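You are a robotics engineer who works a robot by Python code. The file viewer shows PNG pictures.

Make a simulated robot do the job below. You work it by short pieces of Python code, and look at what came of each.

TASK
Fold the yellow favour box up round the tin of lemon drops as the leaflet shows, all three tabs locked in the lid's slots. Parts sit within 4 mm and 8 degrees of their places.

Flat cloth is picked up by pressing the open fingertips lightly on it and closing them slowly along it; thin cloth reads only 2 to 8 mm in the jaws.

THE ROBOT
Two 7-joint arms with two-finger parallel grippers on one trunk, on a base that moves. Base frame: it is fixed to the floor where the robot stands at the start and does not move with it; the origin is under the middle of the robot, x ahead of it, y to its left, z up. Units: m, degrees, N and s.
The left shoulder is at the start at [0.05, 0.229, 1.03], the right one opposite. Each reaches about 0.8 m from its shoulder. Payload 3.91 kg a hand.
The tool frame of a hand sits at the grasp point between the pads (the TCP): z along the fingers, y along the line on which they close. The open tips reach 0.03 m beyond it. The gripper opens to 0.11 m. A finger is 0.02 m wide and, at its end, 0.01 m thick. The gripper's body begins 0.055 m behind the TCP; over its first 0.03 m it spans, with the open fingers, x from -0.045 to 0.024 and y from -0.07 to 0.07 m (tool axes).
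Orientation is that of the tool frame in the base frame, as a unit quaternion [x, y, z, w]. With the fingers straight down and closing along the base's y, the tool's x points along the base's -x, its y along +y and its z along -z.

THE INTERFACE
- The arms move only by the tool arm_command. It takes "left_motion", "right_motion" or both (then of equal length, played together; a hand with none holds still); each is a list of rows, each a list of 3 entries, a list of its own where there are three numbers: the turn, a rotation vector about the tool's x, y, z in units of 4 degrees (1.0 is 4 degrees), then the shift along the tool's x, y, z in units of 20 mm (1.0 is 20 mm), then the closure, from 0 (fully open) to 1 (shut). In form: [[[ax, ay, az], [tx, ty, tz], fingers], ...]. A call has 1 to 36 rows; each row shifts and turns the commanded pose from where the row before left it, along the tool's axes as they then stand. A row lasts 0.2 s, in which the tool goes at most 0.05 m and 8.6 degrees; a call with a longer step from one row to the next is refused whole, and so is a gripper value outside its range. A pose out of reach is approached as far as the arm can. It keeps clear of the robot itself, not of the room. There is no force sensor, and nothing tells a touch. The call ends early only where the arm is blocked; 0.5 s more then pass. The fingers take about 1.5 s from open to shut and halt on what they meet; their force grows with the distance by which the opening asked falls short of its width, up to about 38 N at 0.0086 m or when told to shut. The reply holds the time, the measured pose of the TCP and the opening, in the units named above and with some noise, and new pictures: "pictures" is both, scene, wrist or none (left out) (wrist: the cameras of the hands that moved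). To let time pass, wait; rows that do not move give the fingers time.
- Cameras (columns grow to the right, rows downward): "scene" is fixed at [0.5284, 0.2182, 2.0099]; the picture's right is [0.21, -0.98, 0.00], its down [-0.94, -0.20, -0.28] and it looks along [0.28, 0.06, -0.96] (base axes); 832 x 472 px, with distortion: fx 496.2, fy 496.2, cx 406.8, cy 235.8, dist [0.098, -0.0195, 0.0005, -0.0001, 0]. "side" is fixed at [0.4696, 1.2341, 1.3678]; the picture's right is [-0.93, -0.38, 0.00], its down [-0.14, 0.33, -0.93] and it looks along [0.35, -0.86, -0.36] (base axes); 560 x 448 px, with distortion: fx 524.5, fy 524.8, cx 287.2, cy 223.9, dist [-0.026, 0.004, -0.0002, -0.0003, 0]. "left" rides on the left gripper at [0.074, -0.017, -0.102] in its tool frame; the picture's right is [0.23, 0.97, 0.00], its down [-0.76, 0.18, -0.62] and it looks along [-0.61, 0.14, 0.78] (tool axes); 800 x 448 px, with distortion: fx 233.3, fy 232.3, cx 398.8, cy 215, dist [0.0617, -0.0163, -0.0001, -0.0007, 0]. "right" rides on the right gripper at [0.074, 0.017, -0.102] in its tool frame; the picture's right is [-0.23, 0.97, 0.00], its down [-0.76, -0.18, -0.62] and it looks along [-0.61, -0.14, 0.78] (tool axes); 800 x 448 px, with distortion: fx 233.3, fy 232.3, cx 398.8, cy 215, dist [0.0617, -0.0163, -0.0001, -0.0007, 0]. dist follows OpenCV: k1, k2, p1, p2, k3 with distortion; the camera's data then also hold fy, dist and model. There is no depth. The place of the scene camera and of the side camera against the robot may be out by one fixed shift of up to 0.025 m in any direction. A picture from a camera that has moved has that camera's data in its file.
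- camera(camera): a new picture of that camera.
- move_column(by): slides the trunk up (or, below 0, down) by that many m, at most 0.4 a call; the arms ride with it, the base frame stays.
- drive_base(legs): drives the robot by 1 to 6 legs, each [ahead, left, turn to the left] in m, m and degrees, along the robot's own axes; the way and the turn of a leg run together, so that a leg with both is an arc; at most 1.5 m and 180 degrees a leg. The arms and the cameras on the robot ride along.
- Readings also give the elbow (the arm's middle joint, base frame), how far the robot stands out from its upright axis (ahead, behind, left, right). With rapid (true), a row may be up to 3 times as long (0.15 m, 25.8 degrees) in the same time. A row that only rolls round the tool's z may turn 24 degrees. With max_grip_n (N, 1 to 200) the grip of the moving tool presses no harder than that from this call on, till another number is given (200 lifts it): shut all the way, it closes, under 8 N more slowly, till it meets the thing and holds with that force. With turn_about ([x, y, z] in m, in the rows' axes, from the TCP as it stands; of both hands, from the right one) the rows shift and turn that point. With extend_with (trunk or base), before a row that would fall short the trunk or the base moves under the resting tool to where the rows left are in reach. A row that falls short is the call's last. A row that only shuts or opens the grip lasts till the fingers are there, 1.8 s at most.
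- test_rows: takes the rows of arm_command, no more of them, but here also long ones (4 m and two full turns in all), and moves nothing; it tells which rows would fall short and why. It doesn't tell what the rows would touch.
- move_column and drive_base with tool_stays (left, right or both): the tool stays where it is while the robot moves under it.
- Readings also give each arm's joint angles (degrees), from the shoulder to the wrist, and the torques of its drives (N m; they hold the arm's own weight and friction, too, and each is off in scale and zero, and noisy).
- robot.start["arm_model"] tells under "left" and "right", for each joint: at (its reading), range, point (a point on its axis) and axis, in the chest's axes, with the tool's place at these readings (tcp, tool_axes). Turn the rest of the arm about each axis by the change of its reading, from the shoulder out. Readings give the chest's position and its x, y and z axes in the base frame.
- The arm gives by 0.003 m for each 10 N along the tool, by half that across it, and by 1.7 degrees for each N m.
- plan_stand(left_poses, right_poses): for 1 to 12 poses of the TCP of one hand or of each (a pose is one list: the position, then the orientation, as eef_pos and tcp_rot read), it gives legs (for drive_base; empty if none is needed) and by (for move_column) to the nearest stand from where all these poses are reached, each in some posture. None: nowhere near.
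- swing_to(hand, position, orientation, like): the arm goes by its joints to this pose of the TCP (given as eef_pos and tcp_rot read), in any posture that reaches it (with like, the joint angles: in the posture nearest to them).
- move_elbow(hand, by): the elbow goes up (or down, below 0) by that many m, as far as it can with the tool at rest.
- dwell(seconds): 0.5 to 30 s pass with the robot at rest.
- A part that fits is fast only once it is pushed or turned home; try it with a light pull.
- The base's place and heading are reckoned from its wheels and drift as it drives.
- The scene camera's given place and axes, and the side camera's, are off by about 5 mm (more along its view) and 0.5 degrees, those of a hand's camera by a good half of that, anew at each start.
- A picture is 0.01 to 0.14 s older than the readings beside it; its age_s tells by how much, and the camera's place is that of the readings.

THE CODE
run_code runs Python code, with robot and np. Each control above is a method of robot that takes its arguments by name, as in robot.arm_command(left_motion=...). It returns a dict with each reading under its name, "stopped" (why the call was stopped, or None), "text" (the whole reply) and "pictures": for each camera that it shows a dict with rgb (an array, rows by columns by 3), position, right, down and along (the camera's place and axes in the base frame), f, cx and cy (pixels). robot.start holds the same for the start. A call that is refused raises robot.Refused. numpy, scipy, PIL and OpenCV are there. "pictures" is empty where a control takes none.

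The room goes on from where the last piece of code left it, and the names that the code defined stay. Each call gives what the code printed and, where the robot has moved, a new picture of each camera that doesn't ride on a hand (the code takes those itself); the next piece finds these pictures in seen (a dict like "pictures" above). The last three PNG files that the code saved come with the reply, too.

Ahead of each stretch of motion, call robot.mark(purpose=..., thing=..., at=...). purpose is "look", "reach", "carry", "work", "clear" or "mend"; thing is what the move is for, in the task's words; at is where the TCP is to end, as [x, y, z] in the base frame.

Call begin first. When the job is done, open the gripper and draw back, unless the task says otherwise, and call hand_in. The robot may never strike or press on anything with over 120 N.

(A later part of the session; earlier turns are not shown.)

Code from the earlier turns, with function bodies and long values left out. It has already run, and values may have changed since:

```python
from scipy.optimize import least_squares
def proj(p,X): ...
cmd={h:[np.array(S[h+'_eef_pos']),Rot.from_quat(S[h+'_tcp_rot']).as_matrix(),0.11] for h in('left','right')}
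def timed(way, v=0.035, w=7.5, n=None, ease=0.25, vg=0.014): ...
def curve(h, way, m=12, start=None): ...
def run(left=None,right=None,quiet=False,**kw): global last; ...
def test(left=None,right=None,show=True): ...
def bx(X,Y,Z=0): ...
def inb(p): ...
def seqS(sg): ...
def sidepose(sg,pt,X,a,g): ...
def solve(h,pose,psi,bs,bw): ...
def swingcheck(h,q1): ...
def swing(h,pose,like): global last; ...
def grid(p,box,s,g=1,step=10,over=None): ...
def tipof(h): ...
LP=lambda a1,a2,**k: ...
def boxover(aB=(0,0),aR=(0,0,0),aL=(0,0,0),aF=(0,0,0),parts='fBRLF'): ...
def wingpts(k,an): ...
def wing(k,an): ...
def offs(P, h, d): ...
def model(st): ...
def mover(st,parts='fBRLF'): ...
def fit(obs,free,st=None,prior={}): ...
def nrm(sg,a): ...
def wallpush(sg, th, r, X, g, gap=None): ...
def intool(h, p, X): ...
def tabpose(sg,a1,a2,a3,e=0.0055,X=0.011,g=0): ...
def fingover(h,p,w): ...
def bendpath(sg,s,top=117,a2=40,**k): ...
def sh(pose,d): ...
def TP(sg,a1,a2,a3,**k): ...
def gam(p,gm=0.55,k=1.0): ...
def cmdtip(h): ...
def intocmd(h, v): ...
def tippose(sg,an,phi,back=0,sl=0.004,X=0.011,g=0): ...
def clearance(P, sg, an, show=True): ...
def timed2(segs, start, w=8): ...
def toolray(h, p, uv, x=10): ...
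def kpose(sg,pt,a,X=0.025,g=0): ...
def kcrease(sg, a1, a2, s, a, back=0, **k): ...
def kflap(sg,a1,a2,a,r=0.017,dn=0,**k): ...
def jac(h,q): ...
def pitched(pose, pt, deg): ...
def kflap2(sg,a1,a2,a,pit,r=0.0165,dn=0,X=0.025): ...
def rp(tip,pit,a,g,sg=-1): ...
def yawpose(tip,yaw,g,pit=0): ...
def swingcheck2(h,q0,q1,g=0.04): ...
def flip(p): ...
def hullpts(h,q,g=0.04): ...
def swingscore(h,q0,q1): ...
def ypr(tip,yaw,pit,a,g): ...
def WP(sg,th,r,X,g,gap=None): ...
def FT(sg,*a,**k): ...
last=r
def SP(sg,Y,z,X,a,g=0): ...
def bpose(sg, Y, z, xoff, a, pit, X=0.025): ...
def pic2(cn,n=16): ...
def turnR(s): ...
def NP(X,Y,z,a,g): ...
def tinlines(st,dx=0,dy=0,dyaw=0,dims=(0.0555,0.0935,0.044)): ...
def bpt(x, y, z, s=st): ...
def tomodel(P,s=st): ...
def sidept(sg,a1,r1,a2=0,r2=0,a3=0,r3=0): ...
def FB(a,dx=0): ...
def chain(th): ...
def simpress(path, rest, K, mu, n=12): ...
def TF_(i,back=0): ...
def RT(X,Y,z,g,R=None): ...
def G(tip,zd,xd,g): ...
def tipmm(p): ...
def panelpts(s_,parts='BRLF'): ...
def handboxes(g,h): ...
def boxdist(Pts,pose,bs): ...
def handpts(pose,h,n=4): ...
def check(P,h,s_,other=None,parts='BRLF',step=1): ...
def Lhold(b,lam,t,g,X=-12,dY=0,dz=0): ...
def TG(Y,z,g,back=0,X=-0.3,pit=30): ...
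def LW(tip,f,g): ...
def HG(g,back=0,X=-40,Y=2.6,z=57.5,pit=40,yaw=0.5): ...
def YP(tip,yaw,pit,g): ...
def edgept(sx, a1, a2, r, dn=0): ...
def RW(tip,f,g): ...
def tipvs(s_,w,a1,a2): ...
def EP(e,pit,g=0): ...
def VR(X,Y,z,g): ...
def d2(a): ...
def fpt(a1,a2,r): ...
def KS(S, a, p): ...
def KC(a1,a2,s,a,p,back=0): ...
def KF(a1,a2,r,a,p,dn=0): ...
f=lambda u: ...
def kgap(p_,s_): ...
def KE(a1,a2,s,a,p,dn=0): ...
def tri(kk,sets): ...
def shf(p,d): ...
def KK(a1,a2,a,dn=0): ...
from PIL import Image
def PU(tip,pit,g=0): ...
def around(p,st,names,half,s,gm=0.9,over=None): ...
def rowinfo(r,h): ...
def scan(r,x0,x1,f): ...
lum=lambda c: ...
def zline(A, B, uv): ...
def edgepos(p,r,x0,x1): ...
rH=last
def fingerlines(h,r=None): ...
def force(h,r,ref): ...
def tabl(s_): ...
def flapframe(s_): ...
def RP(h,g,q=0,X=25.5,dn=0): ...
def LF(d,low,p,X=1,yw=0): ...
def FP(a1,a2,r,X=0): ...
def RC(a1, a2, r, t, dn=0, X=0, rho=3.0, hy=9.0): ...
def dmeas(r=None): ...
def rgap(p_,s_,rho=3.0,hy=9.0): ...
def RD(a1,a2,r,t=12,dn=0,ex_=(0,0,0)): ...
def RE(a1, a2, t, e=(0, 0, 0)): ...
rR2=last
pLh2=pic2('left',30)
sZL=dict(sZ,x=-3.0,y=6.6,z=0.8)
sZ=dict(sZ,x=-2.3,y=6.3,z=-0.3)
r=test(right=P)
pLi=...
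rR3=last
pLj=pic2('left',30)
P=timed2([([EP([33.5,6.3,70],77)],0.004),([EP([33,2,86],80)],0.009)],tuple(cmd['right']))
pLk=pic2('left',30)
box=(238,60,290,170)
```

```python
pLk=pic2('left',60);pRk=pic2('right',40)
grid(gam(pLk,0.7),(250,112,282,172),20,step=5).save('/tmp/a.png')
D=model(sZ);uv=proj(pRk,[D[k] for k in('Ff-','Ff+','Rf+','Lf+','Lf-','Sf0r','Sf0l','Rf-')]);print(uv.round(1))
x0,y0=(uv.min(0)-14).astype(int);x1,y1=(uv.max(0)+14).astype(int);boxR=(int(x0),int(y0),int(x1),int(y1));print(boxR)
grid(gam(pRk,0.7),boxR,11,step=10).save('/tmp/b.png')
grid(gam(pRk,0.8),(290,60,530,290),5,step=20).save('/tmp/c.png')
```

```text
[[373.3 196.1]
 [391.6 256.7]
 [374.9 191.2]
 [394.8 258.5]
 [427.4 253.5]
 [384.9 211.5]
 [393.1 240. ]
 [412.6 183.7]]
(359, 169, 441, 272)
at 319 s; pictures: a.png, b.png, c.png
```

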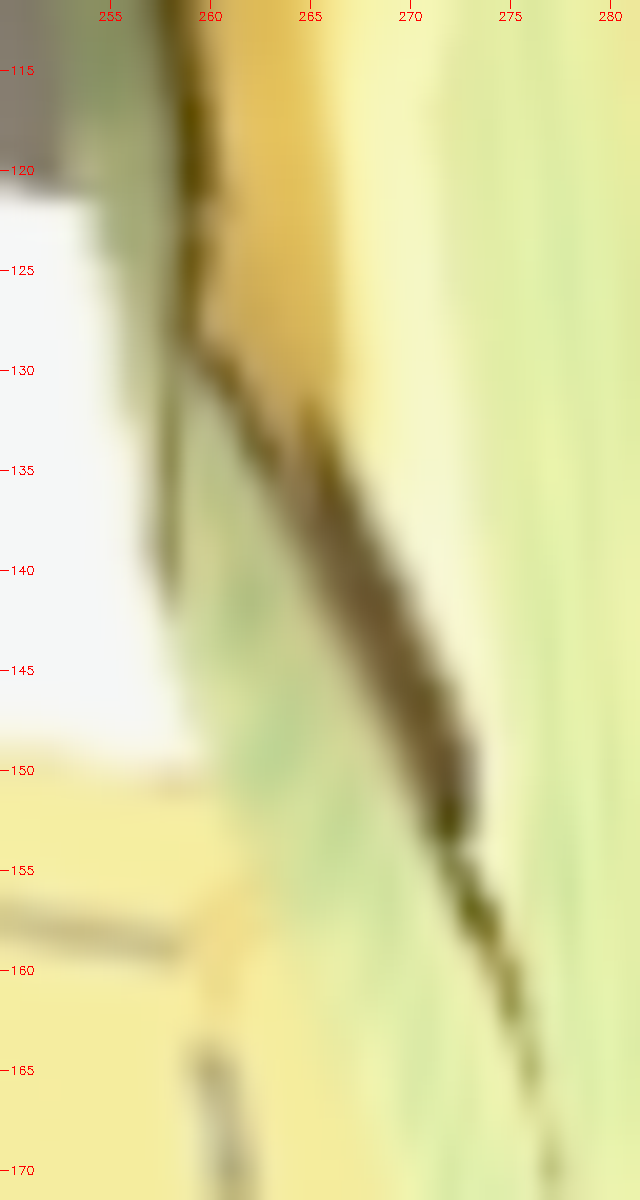

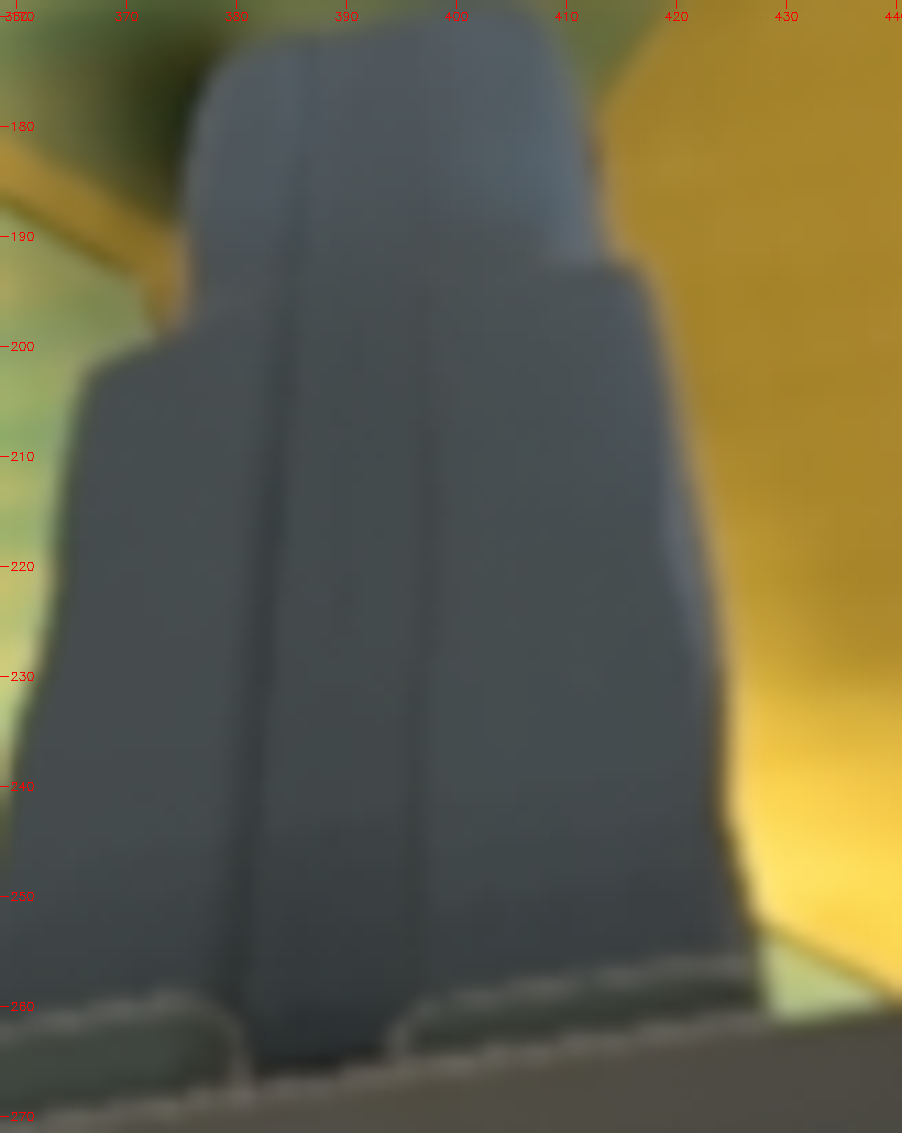

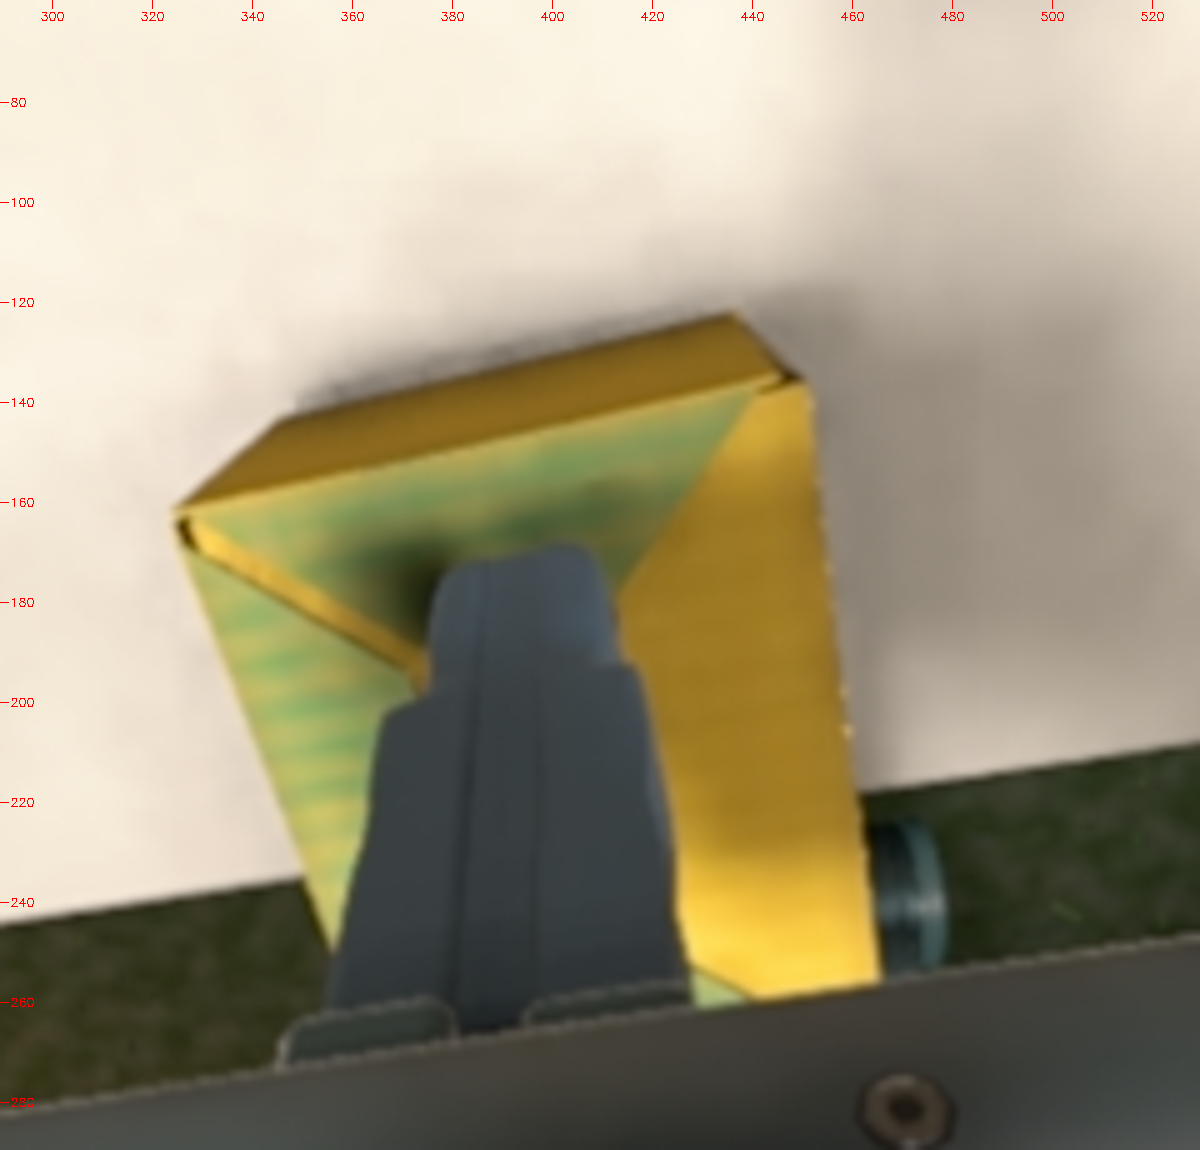

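```python
grid(gam(pLk,0.7),(244,62,284,135),15,step=5).save('/tmp/a.png')
def solveYZ(p_,X,uv,y0=20):
    s=least_squares(lambda v:proj(p_,[bx(X/1000,v[0]/1000,v[1]/1000)])[0]-uv,[y0,67]);return s.x.round(2)
Dm={k:inb(v)*1000 for k,v in model(sZL).items()}
for k,uv in {'Sf0r':(265,131.5),'Sf0l':(273.3,148),'Si1r':(260.6,121),'Ff-':(258.8,129.3),'Rf+':(258.3,122.5),'Ff+':(275.3,165),'Lf+':(276.2,163.5),'Lf-':(271.2,116.5),'Rf-':(252.8,82.5),'Si0r':(254.9,82)}.items():
    print(k,Dm[k].round(1),solveYZ(pLk,Dm[k][0],np.array(uv),Dm[k][1]))
imk=np.asarray(pLk['rgb'],float)
for r_ in (126,130,131,132,133,156,157,158,159,160,161): print(r_,edgepos(pLk,r_,254 if r_<140 else 266,270 if r_<140 else 282))
```

```text
Sf0r [10.8 18.7 66.1] [20.17 66.31]
Sf0l [-17.2  18.2  66.1] [19.41 66.39]
Si1r [25.4 19.3 66.1] [18.23 66.4 ]
Ff- [26.4 23.9 68.1] [25.31 68.3 ]
Rf+ [30.1 21.7 68.1] [21.38 67.54]
Ff+ [-33.   22.8  68.1] [23.36 68.76]
Lf+ [-35.5  20.5  68. ] [20.83 68.56]
Lf- [-35.   -8.5  68. ] [-8.53 68.48]
Rf- [30.6 -7.3 68.1] [-7.12 67.24]
Si0r [25.9 -8.6 65.9] [-8.89 66.48]
126 [231, 197, 157, 138, 99, 67, 119, 147, 151, 155, 162, 167, 178, 216, 232, 236, 237]
130 [241, 221, 178, 157, 116, 105, 78, 78, 131, 142, 146, 152, 165, 203, 226, 234, 237]
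131 [242, 223, 184, 162, 116, 123, 106, 71, 105, 134, 140, 139, 164, 204, 226, 234, 237]
132 [242, 228, 195, 167, 110, 138, 141, 100, 86, 124, 130, 112, 149, 201, 226, 234, 237]
133 [243, 237, 216, 174, 108, 149, 157, 125, 76, 102, 118, 93, 121, 190, 226, 234, 237]
156 [200, 203, 202, 199, 210, 204, 135, 88, 179, 223, 212, 212, 204, 220, 218, 218, 222]
157 [206, 209, 205, 201, 212, 216, 168, 70, 106, 208, 213, 215, 206, 221, 220, 218, 222]
158 [213, 215, 209, 203, 213, 221, 196, 109, 89, 193, 214, 218, 208, 221, 221, 218, 222]
159 [219, 219, 211, 207, 214, 219, 217, 180, 119, 169, 211, 221, 210, 221, 222, 218, 222]
160 [221, 220, 212, 211, 216, 216, 222, 212, 151, 128, 197, 222, 213, 221, 223, 218, 222]
161 [221, 219, 213, 215, 216, 214, 223, 222, 186, 120, 191, 223, 215, 220, 224, 217, 222]
at 319 s; pictures: a.png
```

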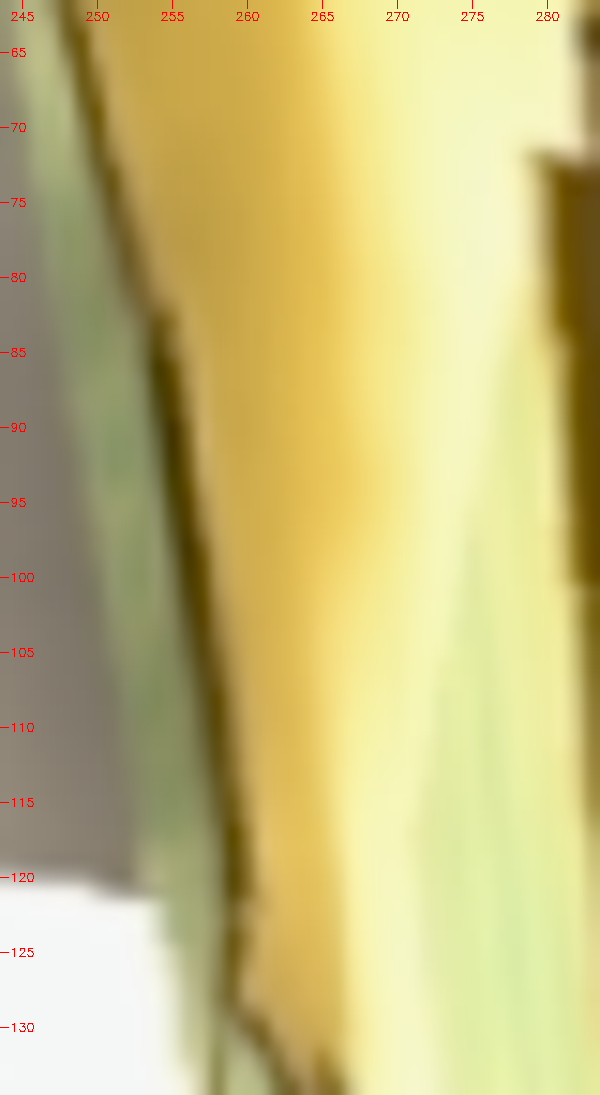

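```python
rR4=last
P=timed2([([EP([10,18,82],78),EP([-5.5,28.3,73],77)],0.012),([EP([-6,28.5,68],77)],0.004),([EP([-6,28.5,61.8],77)],0.0018)],tuple(cmd['right']))
print([tipmm(q).round(1).tolist() for q in P])
check(P,'right',sZ,other=[tuple(cmd['left'])])
r=test(right=P)
if 'every row is in reach' in r['text']:
    robot.mark(purpose='work',thing='front tab of the favour box, pressed home',at=[float(v) for v in P[-1][0]])
    run(right=P)
    print('F',force('right',last,rR4),rowinfo(last,'right')[0])
    pLl=pic2('left',40)
    box=(248,108,288,180)
    Image.fromarray(np.hstack([np.array(grid(gam(p_,0.6),box,14,step=5)) for p_ in(pLk,pLl)])).save('/tmp/a.png')
    for r_ in(105,120,131,133,158,161):
        x0=246 if r_<128 else 254 if r_<140 else 264
        for p_ in(pLk,pLl): print(r_,x0,edgepos(p_,r_,x0,x0+22))
```

```text
[[40.1, 3.8, 89.4], [33.1, 8.7, 88.7], [23.6, 15.2, 86.8], [14.2, 21.6, 84.2], [5.3, 27.5, 79.4], [3.4, 28.6, 74.0], [3.3, 28.7, 71.0], [3.3, 28.7, 69.2], [3.3, 28.7, 67.4], [3.3, 28.7, 66.1], [3.3, 28.7, 65.7]]
right 21/96/t90/o107 21/95/t89/o100 18/92/t87/o90 15/89/t84/o79 10/84/t80/o68 5/78/t74/o64 2/75/t71/o62 0/74/t69/o61 0/72/t67/o61 0/71/t66/o60 0/70/t66/o60
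every row is in reach
t 321.5 rows 11 chest [0.052, 0.3319, 1.0311]
right p [0.6023 0.2651 0.9485] dev mm [-0.2  0.6  3.5] deg [-0.  -0.1 -0.1] grip 0.0 
   q [103.0, 10.0, -90.6, 71.0, 90.2, -89.0, -120.0] tq [11.42, -0.15, 3.65, 0.41, 0.18, -0.14, -0.01] elb [0.3752, 0.0332, 1.1002]
F [ 0.1 -0.1  6.6] [ 3.1 29.2 69.2]
105 246 [93, 91, 89, 87, 87, 98, 108, 108, 102, 94, 66, 44, 72, 118, 145, 154, 162, 169, 182, 199, 210, 218, 222]
105 246 [93, 91, 89, 85, 88, 142, 217, 227, 221, 222, 171, 91, 100, 183, 232, 237, 226, 199, 170, 159, 153, 151, 150]
120 246 [149, 144, 141, 134, 112, 95, 95, 128, 145, 136, 130, 122, 91, 45, 79, 152, 171, 173, 174, 180, 197, 227, 235]
120 246 [155, 147, 141, 136, 121, 100, 89, 125, 187, 223, 226, 223, 183, 98, 102, 201, 235, 237, 234, 218, 153, 139, 143]
131 254 [242, 223, 184, 162, 116, 123, 106, 71, 105, 134, 140, 139, 164, 204, 226, 234, 237, 238, 234, 225, 218, 216, 219]
131 254 [231, 229, 229, 215, 158, 142, 215, 184, 112, 177, 216, 178, 135, 123, 125, 127, 130, 130, 127, 112, 100, 100, 102]
133 254 [243, 237, 216, 174, 108, 149, 157, 125, 76, 102, 118, 93, 121, 190, 226, 234, 237, 238, 236, 227, 219, 218, 219]
133 254 [79, 85, 116, 151, 131, 163, 225, 222, 152, 88, 150, 149, 94, 99, 120, 124, 127, 128, 128, 114, 100, 101, 101]
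158 264 [210, 210, 213, 215, 209, 203, 213, 221, 196, 109, 89, 193, 214, 218, 208, 221, 221, 218, 222, 219, 218, 212, 153]
158 264 [26, 25, 24, 22, 22, 35, 61, 67, 70, 73, 85, 71, 81, 92, 89, 95, 100, 94, 97, 97, 94, 94, 88]
161 264 [221, 219, 221, 219, 213, 215, 216, 214, 223, 222, 186, 120, 191, 223, 215, 220, 224, 217, 222, 222, 218, 217, 179]
161 264 [28, 27, 26, 24, 23, 32, 53, 58, 61, 64, 74, 97, 82, 86, 88, 93, 100, 94, 98, 101, 97, 95, 93]
at 322 s; pictures: scene, side, a.png
```

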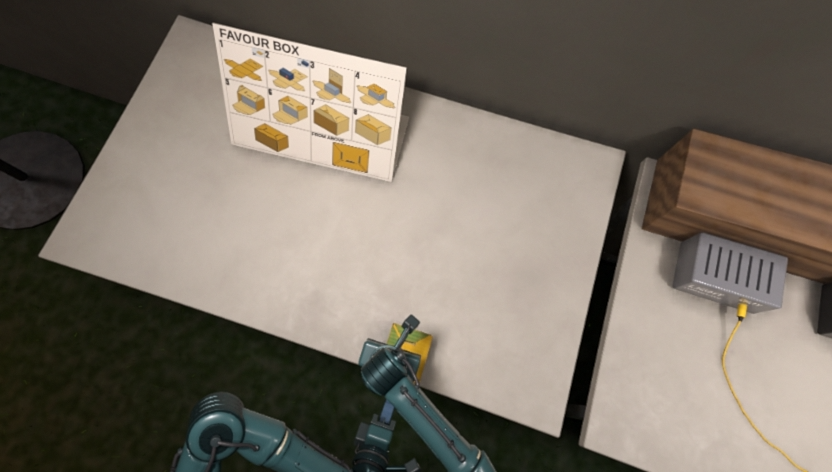

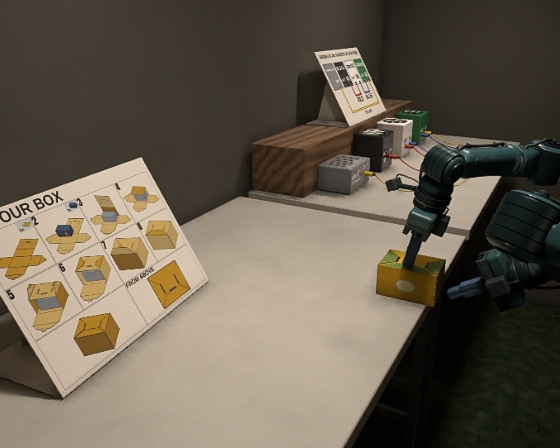

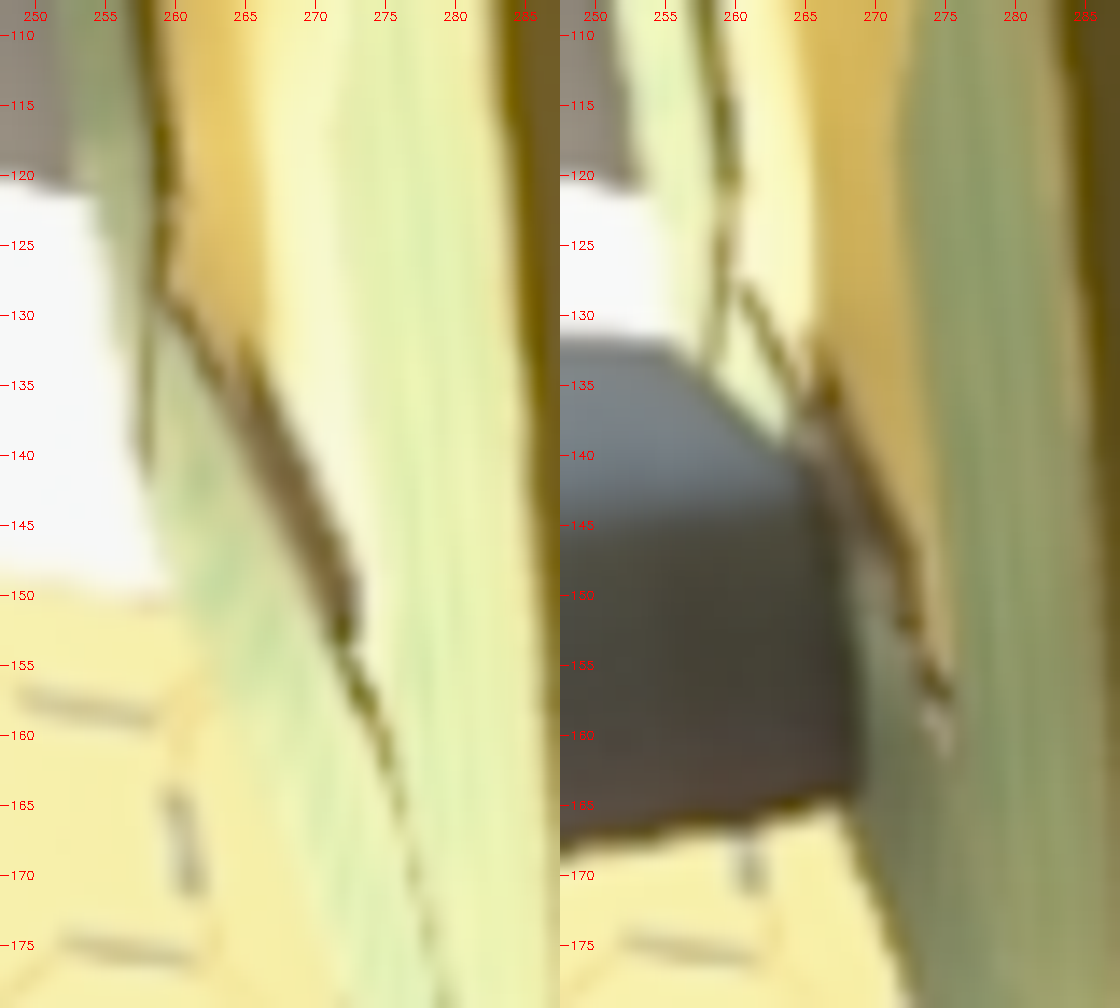

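```python
P=timed2([([EP([-6,28.5,70],77)],0.004),([EP([-12,20,86],78)],0.009)],tuple(cmd['right']))
robot.mark(purpose='clear',thing='front flap of the favour box',at=[float(v) for v in P[-1][0]])
run(right=P)
pLm=pic2('left',40)
box=(248,108,288,180)
Image.fromarray(np.hstack([np.array(grid(gam(p_,0.6),box,12,step=5)) for p_ in(pLk,pLl,pLm)])).save('/tmp/a.png')
for r_ in(105,120,131,133,145,158,161):
    x0=246 if r_<128 else 254 if r_<140 else 260
    for p_ in(pLk,pLl,pLm): print(r_,x0,edgepos(p_,r_,x0,x0+28))
```

```text
t 323.1 rows 6 chest [0.0524, 0.3318, 1.031]
right p [0.5963 0.2561 0.9696] dev mm [ 0.1 -0.5  0.5] deg [-0.2 -0.2 -0.1] grip 0.0 
   q [104.6, 11.2, -89.1, 71.6, 91.7, -91.9, -120.6] tq [15.14, 1.01, 5.44, 0.2, -0.07, 0.04, 0.01] elb [0.3693, 0.0294, 1.1084]
105 246 [93, 91, 89, 87, 87, 98, 108, 108, 102, 94, 66, 44, 72, 118, 145, 154, 162, 169, 182, 199, 210, 218, 222, 225, 227, 232, 234, 231, 222]
105 246 [93, 91, 89, 85, 88, 142, 217, 227, 221, 222, 171, 91, 100, 183, 232, 237, 226, 199, 170, 159, 153, 151, 150, 149, 144, 146, 147, 140, 116]
105 246 [95, 92, 90, 86, 101, 178, 226, 231, 225, 218, 136, 79, 143, 215, 238, 239, 238, 234, 211, 174, 159, 157, 153, 151, 147, 150, 148, 138, 115]
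120 246 [149, 144, 141, 134, 112, 95, 95, 128, 145, 136, 130, 122, 91, 45, 79, 152, 171, 173, 174, 180, 197, 227, 235, 236, 236, 231, 218, 215, 213]
120 246 [155, 147, 141, 136, 121, 100, 89, 125, 187, 223, 226, 223, 183, 98, 102, 201, 235, 237, 234, 218, 153, 139, 143, 144, 144, 137, 110, 101, 101]
120 246 [154, 147, 143, 137, 119, 99, 96, 150, 210, 231, 230, 221, 172, 89, 119, 221, 240, 239, 237, 222, 157, 142, 146, 147, 148, 134, 112, 105, 103]
131 254 [242, 223, 184, 162, 116, 123, 106, 71, 105, 134, 140, 139, 164, 204, 226, 234, 237, 238, 234, 225, 218, 216, 219, 222, 216, 216, 220, 214, 211]
131 254 [231, 229, 229, 215, 158, 142, 215, 184, 112, 177, 216, 178, 135, 123, 125, 127, 130, 130, 127, 112, 100, 100, 102, 105, 102, 100, 105, 102, 99]
131 254 [245, 241, 231, 204, 131, 163, 210, 149, 103, 191, 227, 207, 170, 142, 134, 137, 140, 140, 131, 114, 103, 102, 105, 107, 103, 105, 108, 104, 102]
133 254 [243, 237, 216, 174, 108, 149, 157, 125, 76, 102, 118, 93, 121, 190, 226, 234, 237, 238, 236, 227, 219, 218, 219, 225, 219, 215, 220, 216, 211]
133 254 [79, 85, 116, 151, 131, 163, 225, 222, 152, 88, 150, 149, 94, 99, 120, 124, 127, 128, 128, 114, 100, 101, 101, 106, 104, 99, 104, 104, 98]
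133 254 [245, 244, 237, 202, 128, 205, 227, 219, 144, 107, 176, 170, 135, 128, 133, 136, 139, 140, 135, 118, 105, 103, 105, 110, 105, 103, 107, 105, 101]
145 260 [196, 188, 182, 180, 177, 176, 169, 137, 91, 64, 63, 106, 184, 232, 234, 223, 219, 212, 223, 220, 219, 226, 223, 219, 218, 165, 91, 55, 52]
145 260 [35, 35, 34, 33, 33, 28, 24, 28, 38, 39, 34, 43, 78, 123, 127, 102, 99, 94, 100, 104, 100, 105, 104, 99, 97, 87, 62, 41, 37]
145 260 [231, 230, 225, 217, 212, 217, 207, 158, 103, 69, 54, 58, 90, 132, 128, 103, 98, 95, 103, 103, 103, 107, 103, 101, 99, 81, 52, 39, 38]
158 260 [204, 207, 208, 209, 210, 210, 213, 215, 209, 203, 213, 221, 196, 109, 89, 193, 214, 218, 208, 221, 221, 218, 222, 219, 218, 212, 153, 81, 51]
158 260 [27, 28, 28, 27, 26, 25, 24, 22, 22, 35, 61, 67, 70, 73, 85, 71, 81, 92, 89, 95, 100, 94, 97, 97, 94, 94, 88, 62, 42]
158 260 [205, 209, 209, 211, 213, 215, 214, 189, 133, 99, 94, 94, 98, 94, 92, 74, 90, 98, 94, 104, 103, 100, 102, 99, 95, 92, 79, 53, 39]
161 260 [207, 208, 222, 223, 221, 219, 221, 219, 213, 215, 216, 214, 223, 222, 186, 120, 191, 223, 215, 220, 224, 217, 222, 222, 218, 217, 179, 108, 61]
161 260 [29, 29, 29, 29, 28, 27, 26, 24, 23, 32, 53, 58, 61, 64, 74, 97, 82, 86, 88, 93, 100, 94, 98, 101, 97, 95, 93, 70, 45]
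161 260 [210, 211, 224, 226, 223, 218, 212, 198, 163, 116, 85, 82, 89, 87, 90, 93, 88, 95, 96, 104, 108, 104, 108, 108, 104, 103, 93, 65, 45]
at 323 s; pictures: scene, side, a.png
```

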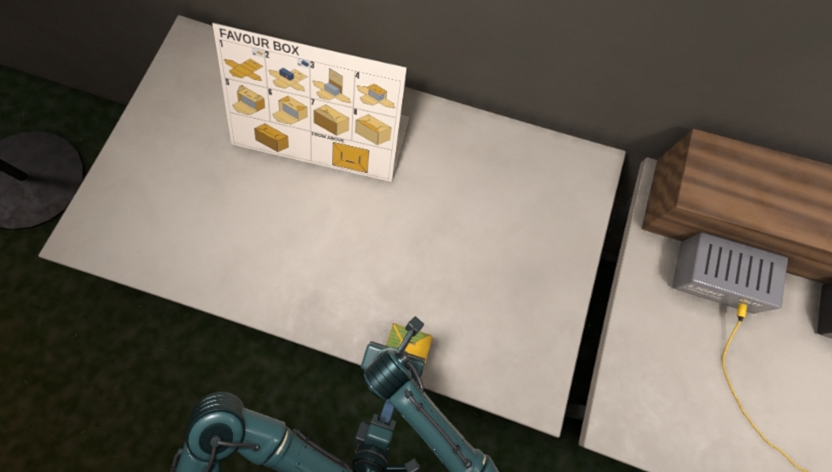

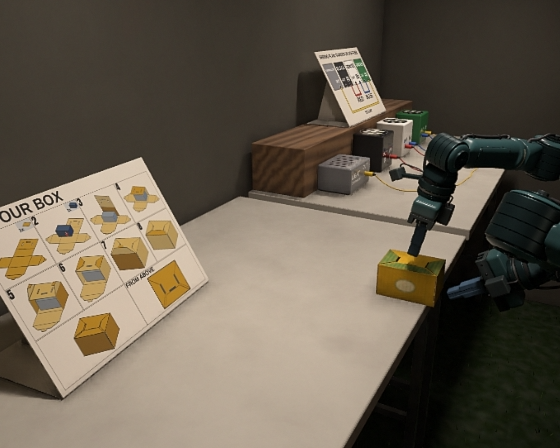

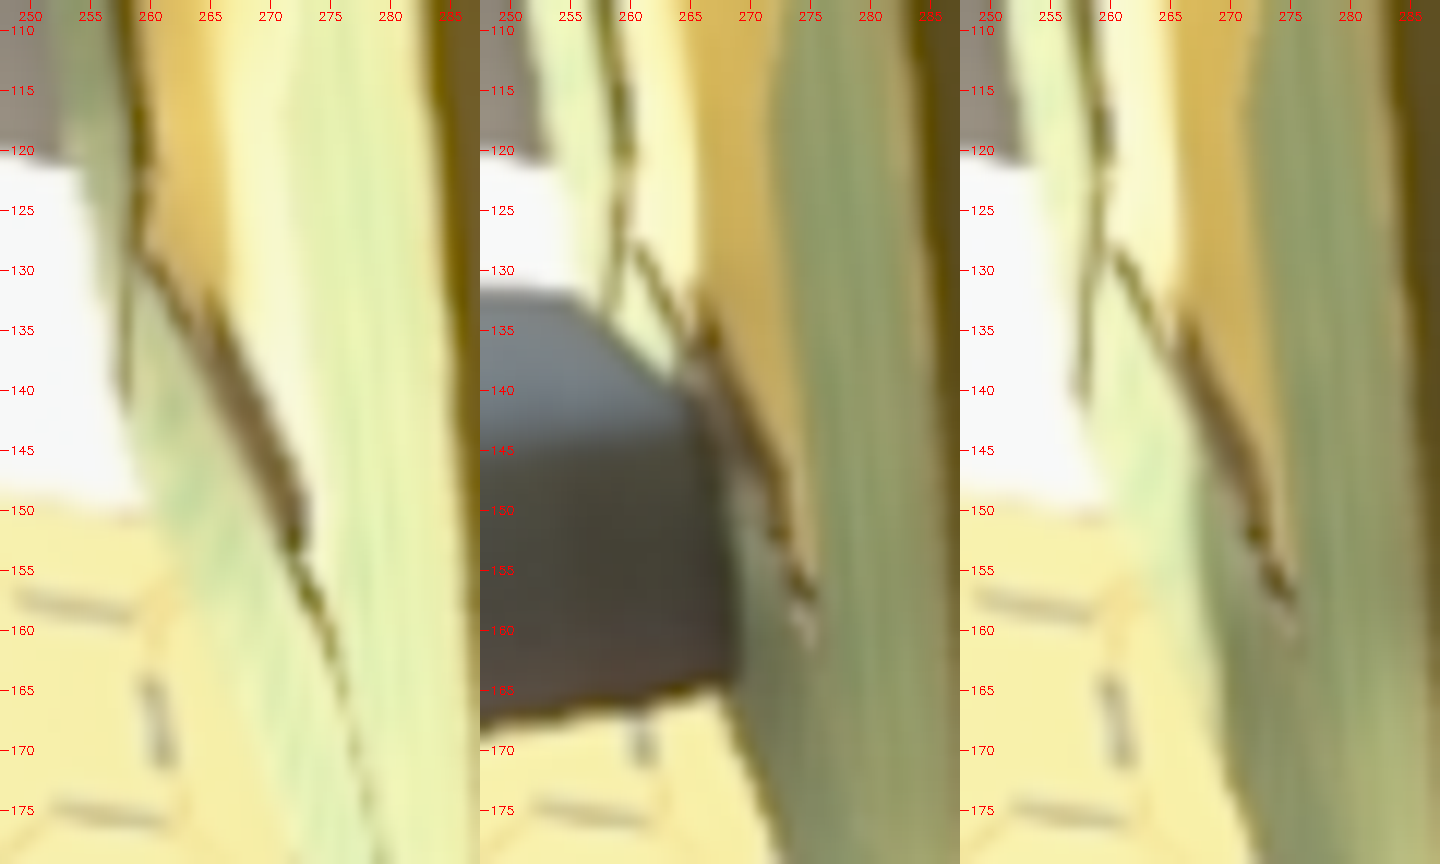

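```python
rR5=last
P=timed2([([EP([-30,10,80],77),EP([-39.8,6,72.5],77)],0.011),([EP([-40,5.8,68],77)],0.004),([EP([-40,5.8,61.5],77)],0.0018)],tuple(cmd['right']))
print([tipmm(q).round(1).tolist() for q in P])
check(P,'right',sZ,other=[tuple(cmd['left'])])
r=test(right=P)
if 'every row is in reach' in r['text']:
    robot.mark(purpose='work',thing='left tab of the favour box, pressed home',at=[float(v) for v in P[-1][0]])
    run(right=P)
    print('F',force('right',last,rR5),force('right',last,rH),rowinfo(last,'right')[0])
    pLn=pic2('left',40)
    box=(248,80,292,180)
    Image.fromarray(np.hstack([np.array(grid(gam(p_,0.6),box,12,step=5)) for p_ in(pLm,pLn)])).save('/tmp/a.png')
    for r_ in(105,112,118):
        for p_ in(pLm,pLn): print(r_,edgepos(p_,r_,250,287))
```

```text
[[-4.9, 18.8, 89.4], [-11.6, 14.9, 87.8], [-20.6, 10.2, 84.0], [-29.4, 6.7, 78.6], [-30.7, 6.0, 73.3], [-30.7, 6.0, 70.7], [-30.7, 6.0, 68.9], [-30.7, 6.0, 67.1], [-30.7, 6.0, 65.8], [-30.7, 6.0, 65.4]]
right 20/95/t90/o67 19/93/t88/o61 15/91/t84/o51 10/88/t79/o41 4/83/t73/o36 2/80/t71/o34 0/79/t69/o33 0/77/t67/o32 0/75/t66/o31 0/75/t65/o30
every row is in reach
t 325.2 rows 10 chest [0.0529, 0.3323, 1.0288]
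right p [0.567  0.2465 0.9482] dev mm [0.7 1.1 3.5] deg [ 0.1 -0.2 -0. ] grip 0.0 
   q [104.4, 17.3, -90.7, 83.9, 91.3, -89.4, -114.3] tq [11.52, 1.03, 4.08, 0.88, 0.15, -0.47, 0.05] elb [0.3592, -0.0058, 1.1032]
F [0.9 1.6 5. ] [2.  1.8 4. ] [-30.1   7.2  68.9]
105 [101, 178, 226, 231, 225, 218, 136, 79, 143, 215, 238, 239, 238, 234, 211, 174, 159, 157, 153, 151, 147, 150, 148, 138, 115, 107, 103, 107, 108, 105, 105, 109, 88, 53, 35, 35, 36, 36]
105 [100, 179, 225, 231, 227, 219, 137, 85, 158, 224, 241, 241, 241, 240, 240, 240, 240, 240, 238, 238, 237, 237, 228, 195, 141, 118, 108, 110, 112, 108, 105, 111, 85, 49, 33, 33, 34, 34]
112 [87, 99, 170, 219, 232, 231, 218, 152, 87, 142, 226, 240, 239, 237, 228, 194, 156, 150, 151, 149, 149, 148, 123, 107, 108, 108, 101, 103, 111, 108, 106, 110, 103, 68, 38, 36, 37, 38]
112 [84, 101, 183, 223, 231, 230, 215, 148, 85, 143, 228, 241, 240, 240, 240, 240, 240, 239, 238, 237, 237, 237, 229, 177, 122, 107, 105, 103, 107, 106, 102, 104, 95, 63, 36, 34, 35, 35]
118 [97, 93, 102, 167, 215, 226, 229, 216, 153, 72, 122, 227, 240, 239, 235, 214, 156, 145, 149, 150, 150, 129, 110, 105, 103, 107, 105, 101, 105, 108, 106, 107, 112, 96, 56, 35, 35, 36]
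118 [89, 87, 84, 92, 102, 106, 109, 109, 96, 80, 131, 228, 242, 241, 240, 240, 240, 240, 239, 239, 238, 233, 203, 135, 103, 99, 102, 99, 99, 103, 101, 101, 114, 104, 59, 35, 34, 36]
at 325 s; pictures: scene, side, a.png
```

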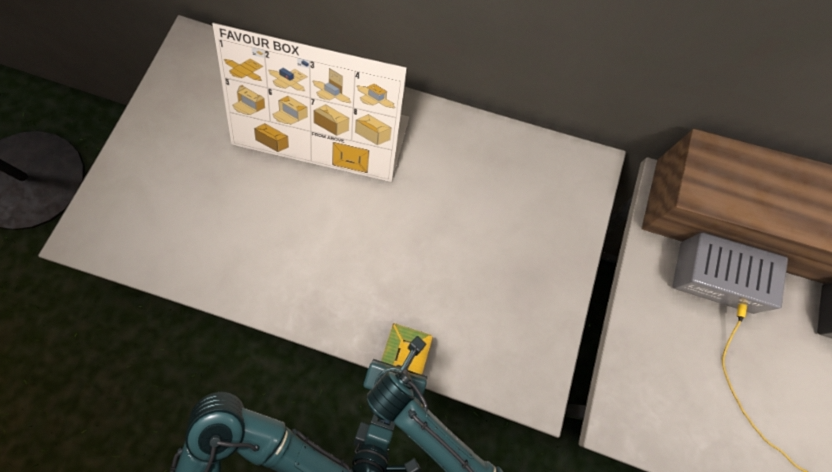

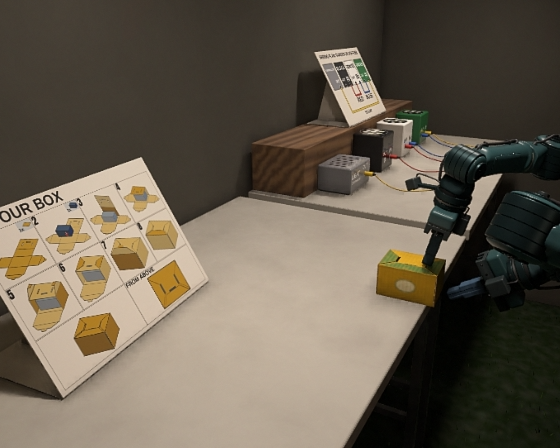

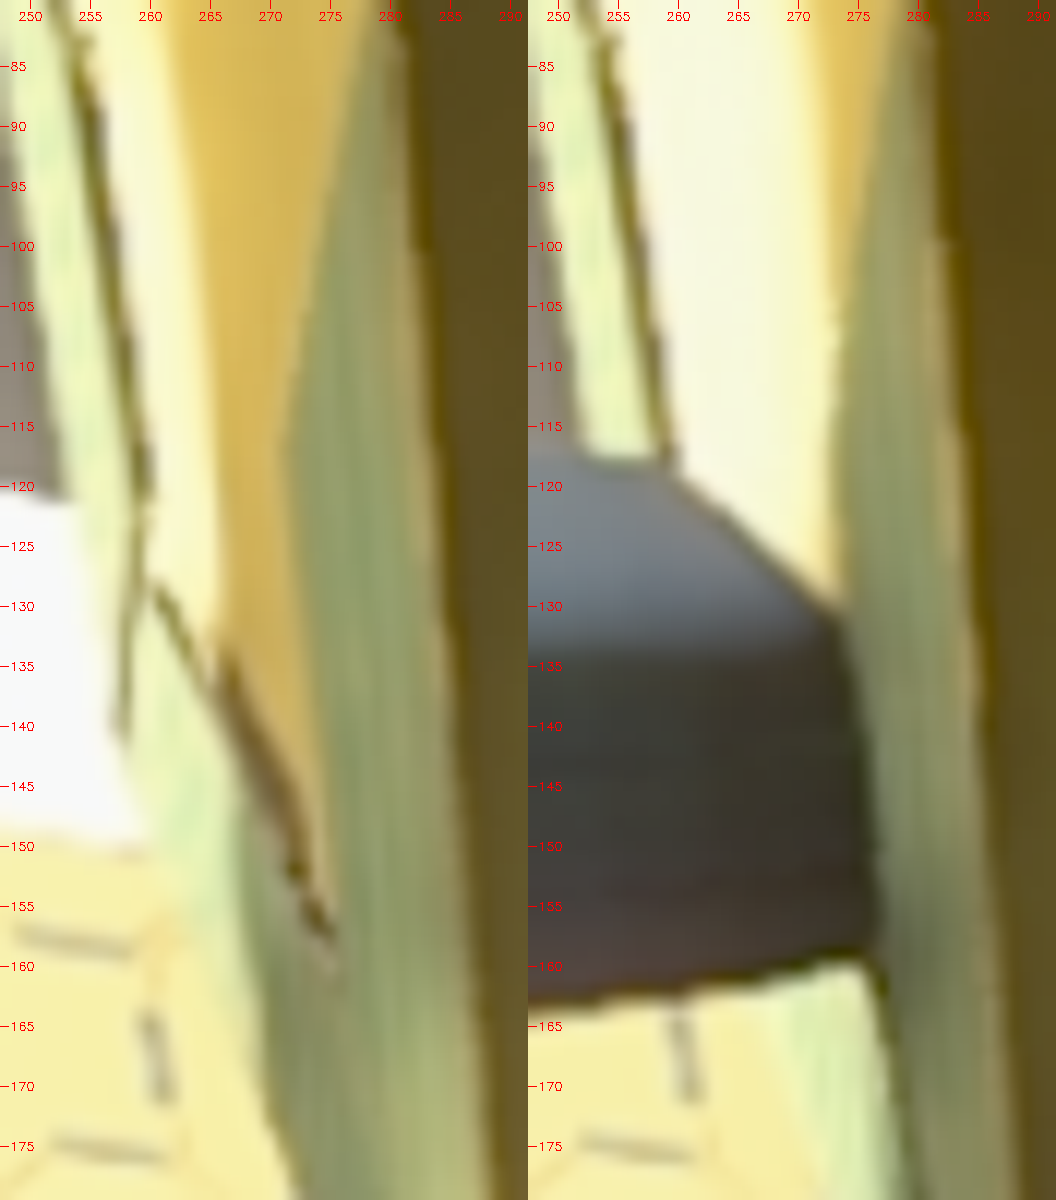

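```python
P=timed2([([EP([-40,5.8,70],77)],0.004),([EP([-35,-4,90],80)],0.011)],tuple(cmd['right']))
robot.mark(purpose='clear',thing='left flap of the favour box',at=[float(v) for v in P[-1][0]])
run(right=P)
pLo=pic2('left',40)
box=(248,80,292,180)
Image.fromarray(np.hstack([np.array(grid(gam(p_,0.6),box,11,step=5)) for p_ in(pLm,pLn,pLo)])).save('/tmp/a.png')
for r_ in(105,112,118,131):
    for p_ in(pLm,pLn,pLo): print(r_,edgepos(p_,r_,250,287))
```

```text
t 326.8 rows 6 chest [0.0531, 0.3321, 1.0287]
right p [0.5714 0.2363 0.9743] dev mm [-0.5  1.3  1.3] deg [-0.  -0.2 -0. ] grip 0.0 
   q [105.7, 16.5, -88.8, 78.7, 94.7, -93.6, -118.6] tq [14.97, 0.06, 5.4, -0.23, -0.14, 0.05, 0.01] elb [0.3617, -0.002, 1.1104]
105 [101, 178, 226, 231, 225, 218, 136, 79, 143, 215, 238, 239, 238, 234, 211, 174, 159, 157, 153, 151, 147, 150, 148, 138, 115, 107, 103, 107, 108, 105, 105, 109, 88, 53, 35, 35, 36, 36]
105 [100, 179, 225, 231, 227, 219, 137, 85, 158, 224, 241, 241, 241, 240, 240, 240, 240, 240, 238, 238, 237, 237, 228, 195, 141, 118, 108, 110, 112, 108, 105, 111, 85, 49, 33, 33, 34, 34]
105 [101, 177, 224, 230, 224, 217, 138, 83, 145, 215, 238, 239, 238, 238, 238, 239, 238, 238, 235, 215, 166, 152, 150, 149, 140, 117, 105, 105, 111, 110, 109, 114, 93, 54, 33, 33, 34, 34]
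112 [87, 99, 170, 219, 232, 231, 218, 152, 87, 142, 226, 240, 239, 237, 228, 194, 156, 150, 151, 149, 149, 148, 123, 107, 108, 108, 101, 103, 111, 108, 106, 110, 103, 68, 38, 36, 37, 38]
112 [84, 101, 183, 223, 231, 230, 215, 148, 85, 143, 228, 241, 240, 240, 240, 240, 240, 239, 238, 237, 237, 237, 229, 177, 122, 107, 105, 103, 107, 106, 102, 104, 95, 63, 36, 34, 35, 35]
112 [88, 99, 169, 218, 230, 228, 218, 154, 88, 140, 223, 240, 239, 238, 239, 238, 239, 238, 238, 233, 197, 151, 144, 131, 112, 108, 106, 101, 108, 114, 112, 115, 124, 96, 50, 33, 34, 35]
118 [97, 93, 102, 167, 215, 226, 229, 216, 153, 72, 122, 227, 240, 239, 235, 214, 156, 145, 149, 150, 150, 129, 110, 105, 103, 107, 105, 101, 105, 108, 106, 107, 112, 96, 56, 35, 35, 36]
118 [89, 87, 84, 92, 102, 106, 109, 109, 96, 80, 131, 228, 242, 241, 240, 240, 240, 240, 239, 239, 238, 233, 203, 135, 103, 99, 102, 99, 99, 103, 101, 101, 114, 104, 59, 35, 34, 36]
118 [97, 93, 102, 168, 218, 228, 231, 220, 158, 77, 125, 227, 240, 239, 238, 238, 238, 237, 238, 238, 225, 171, 145, 120, 110, 107, 109, 105, 105, 112, 113, 112, 126, 116, 66, 34, 34, 35]
131 [245, 245, 246, 245, 245, 241, 231, 204, 131, 163, 210, 149, 103, 191, 227, 207, 170, 142, 134, 137, 140, 140, 131, 114, 103, 102, 105, 107, 103, 105, 108, 104, 102, 102, 83, 41, 32, 35]
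131 [62, 61, 59, 59, 58, 57, 55, 54, 53, 53, 52, 52, 51, 50, 49, 48, 47, 46, 45, 43, 39, 36, 33, 43, 60, 71, 75, 80, 84, 84, 92, 95, 94, 95, 80, 40, 30, 34]
131 [243, 243, 244, 244, 243, 239, 230, 208, 142, 149, 205, 149, 104, 189, 226, 218, 228, 236, 237, 237, 238, 237, 231, 203, 152, 117, 112, 112, 112, 106, 107, 107, 101, 104, 107, 70, 38, 36]
at 327 s; pictures: scene, side, a.png
```

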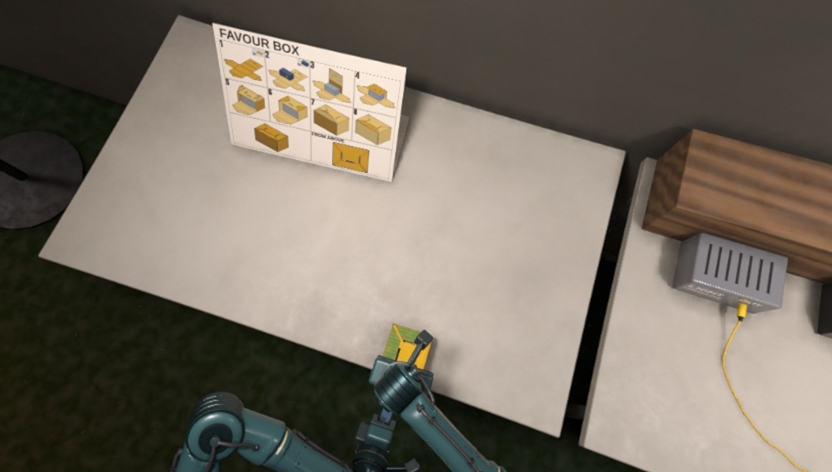

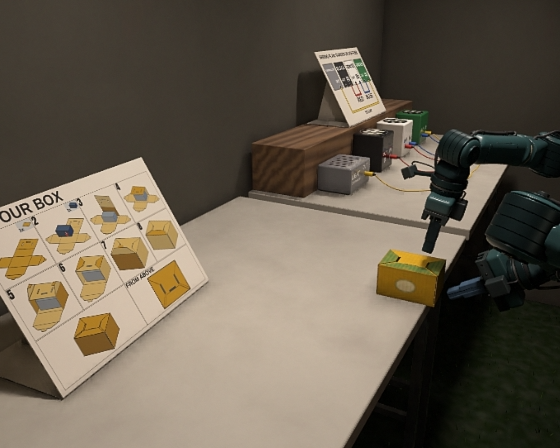

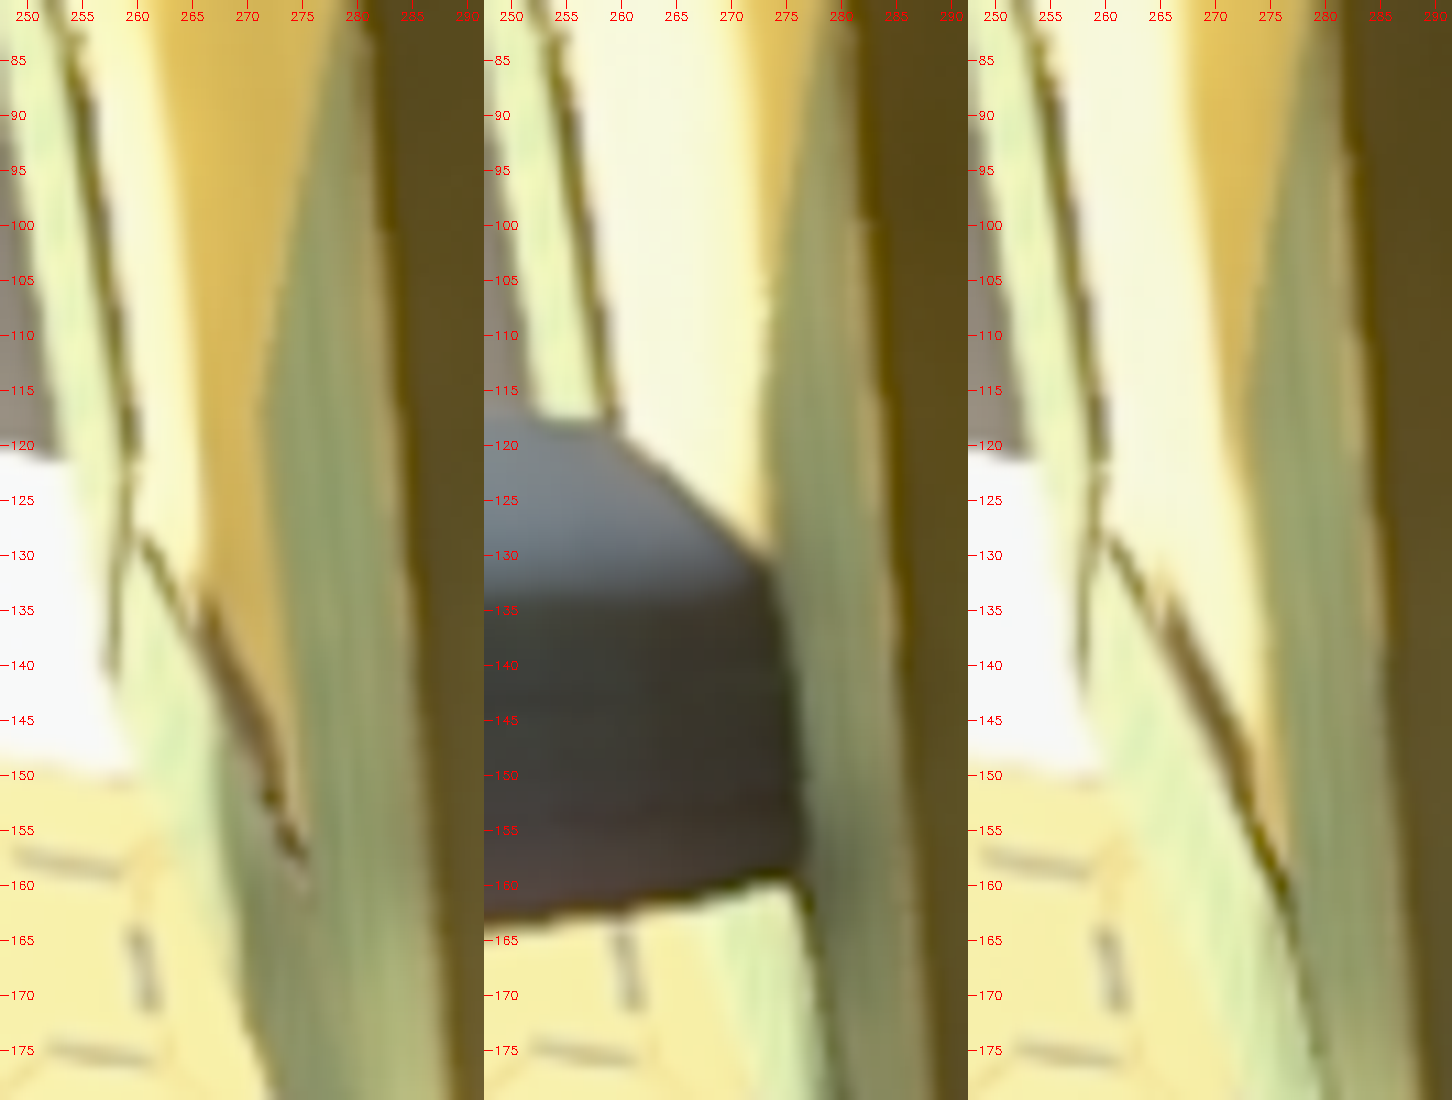

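```python
from PIL import Image
pR=timed(curve('right',[VR(-15,-50,125,0.03),VR(0,-115,170,0.11)]))
pL=timed([tuple(cmd['left']),PU([-35,6,11.5],32)],v=0.005)
print(len(pR),len(pL))
r=test(left=pL,right=pR)
ps=pic2('scene',6); pd=pic2('side',6)
Image.fromarray(np.clip(ps['rgb'],0,255).astype(np.uint8)).resize((1664,944),Image.LANCZOS).save('/tmp/s.png')
Image.fromarray(np.clip(pd['rgb'],0,255).astype(np.uint8)).resize((1120,896),Image.LANCZOS).save('/tmp/d.png')
```

```text
10 12
every row is in reach
at 327 s; pictures: scene, side, s.png, d.png
```

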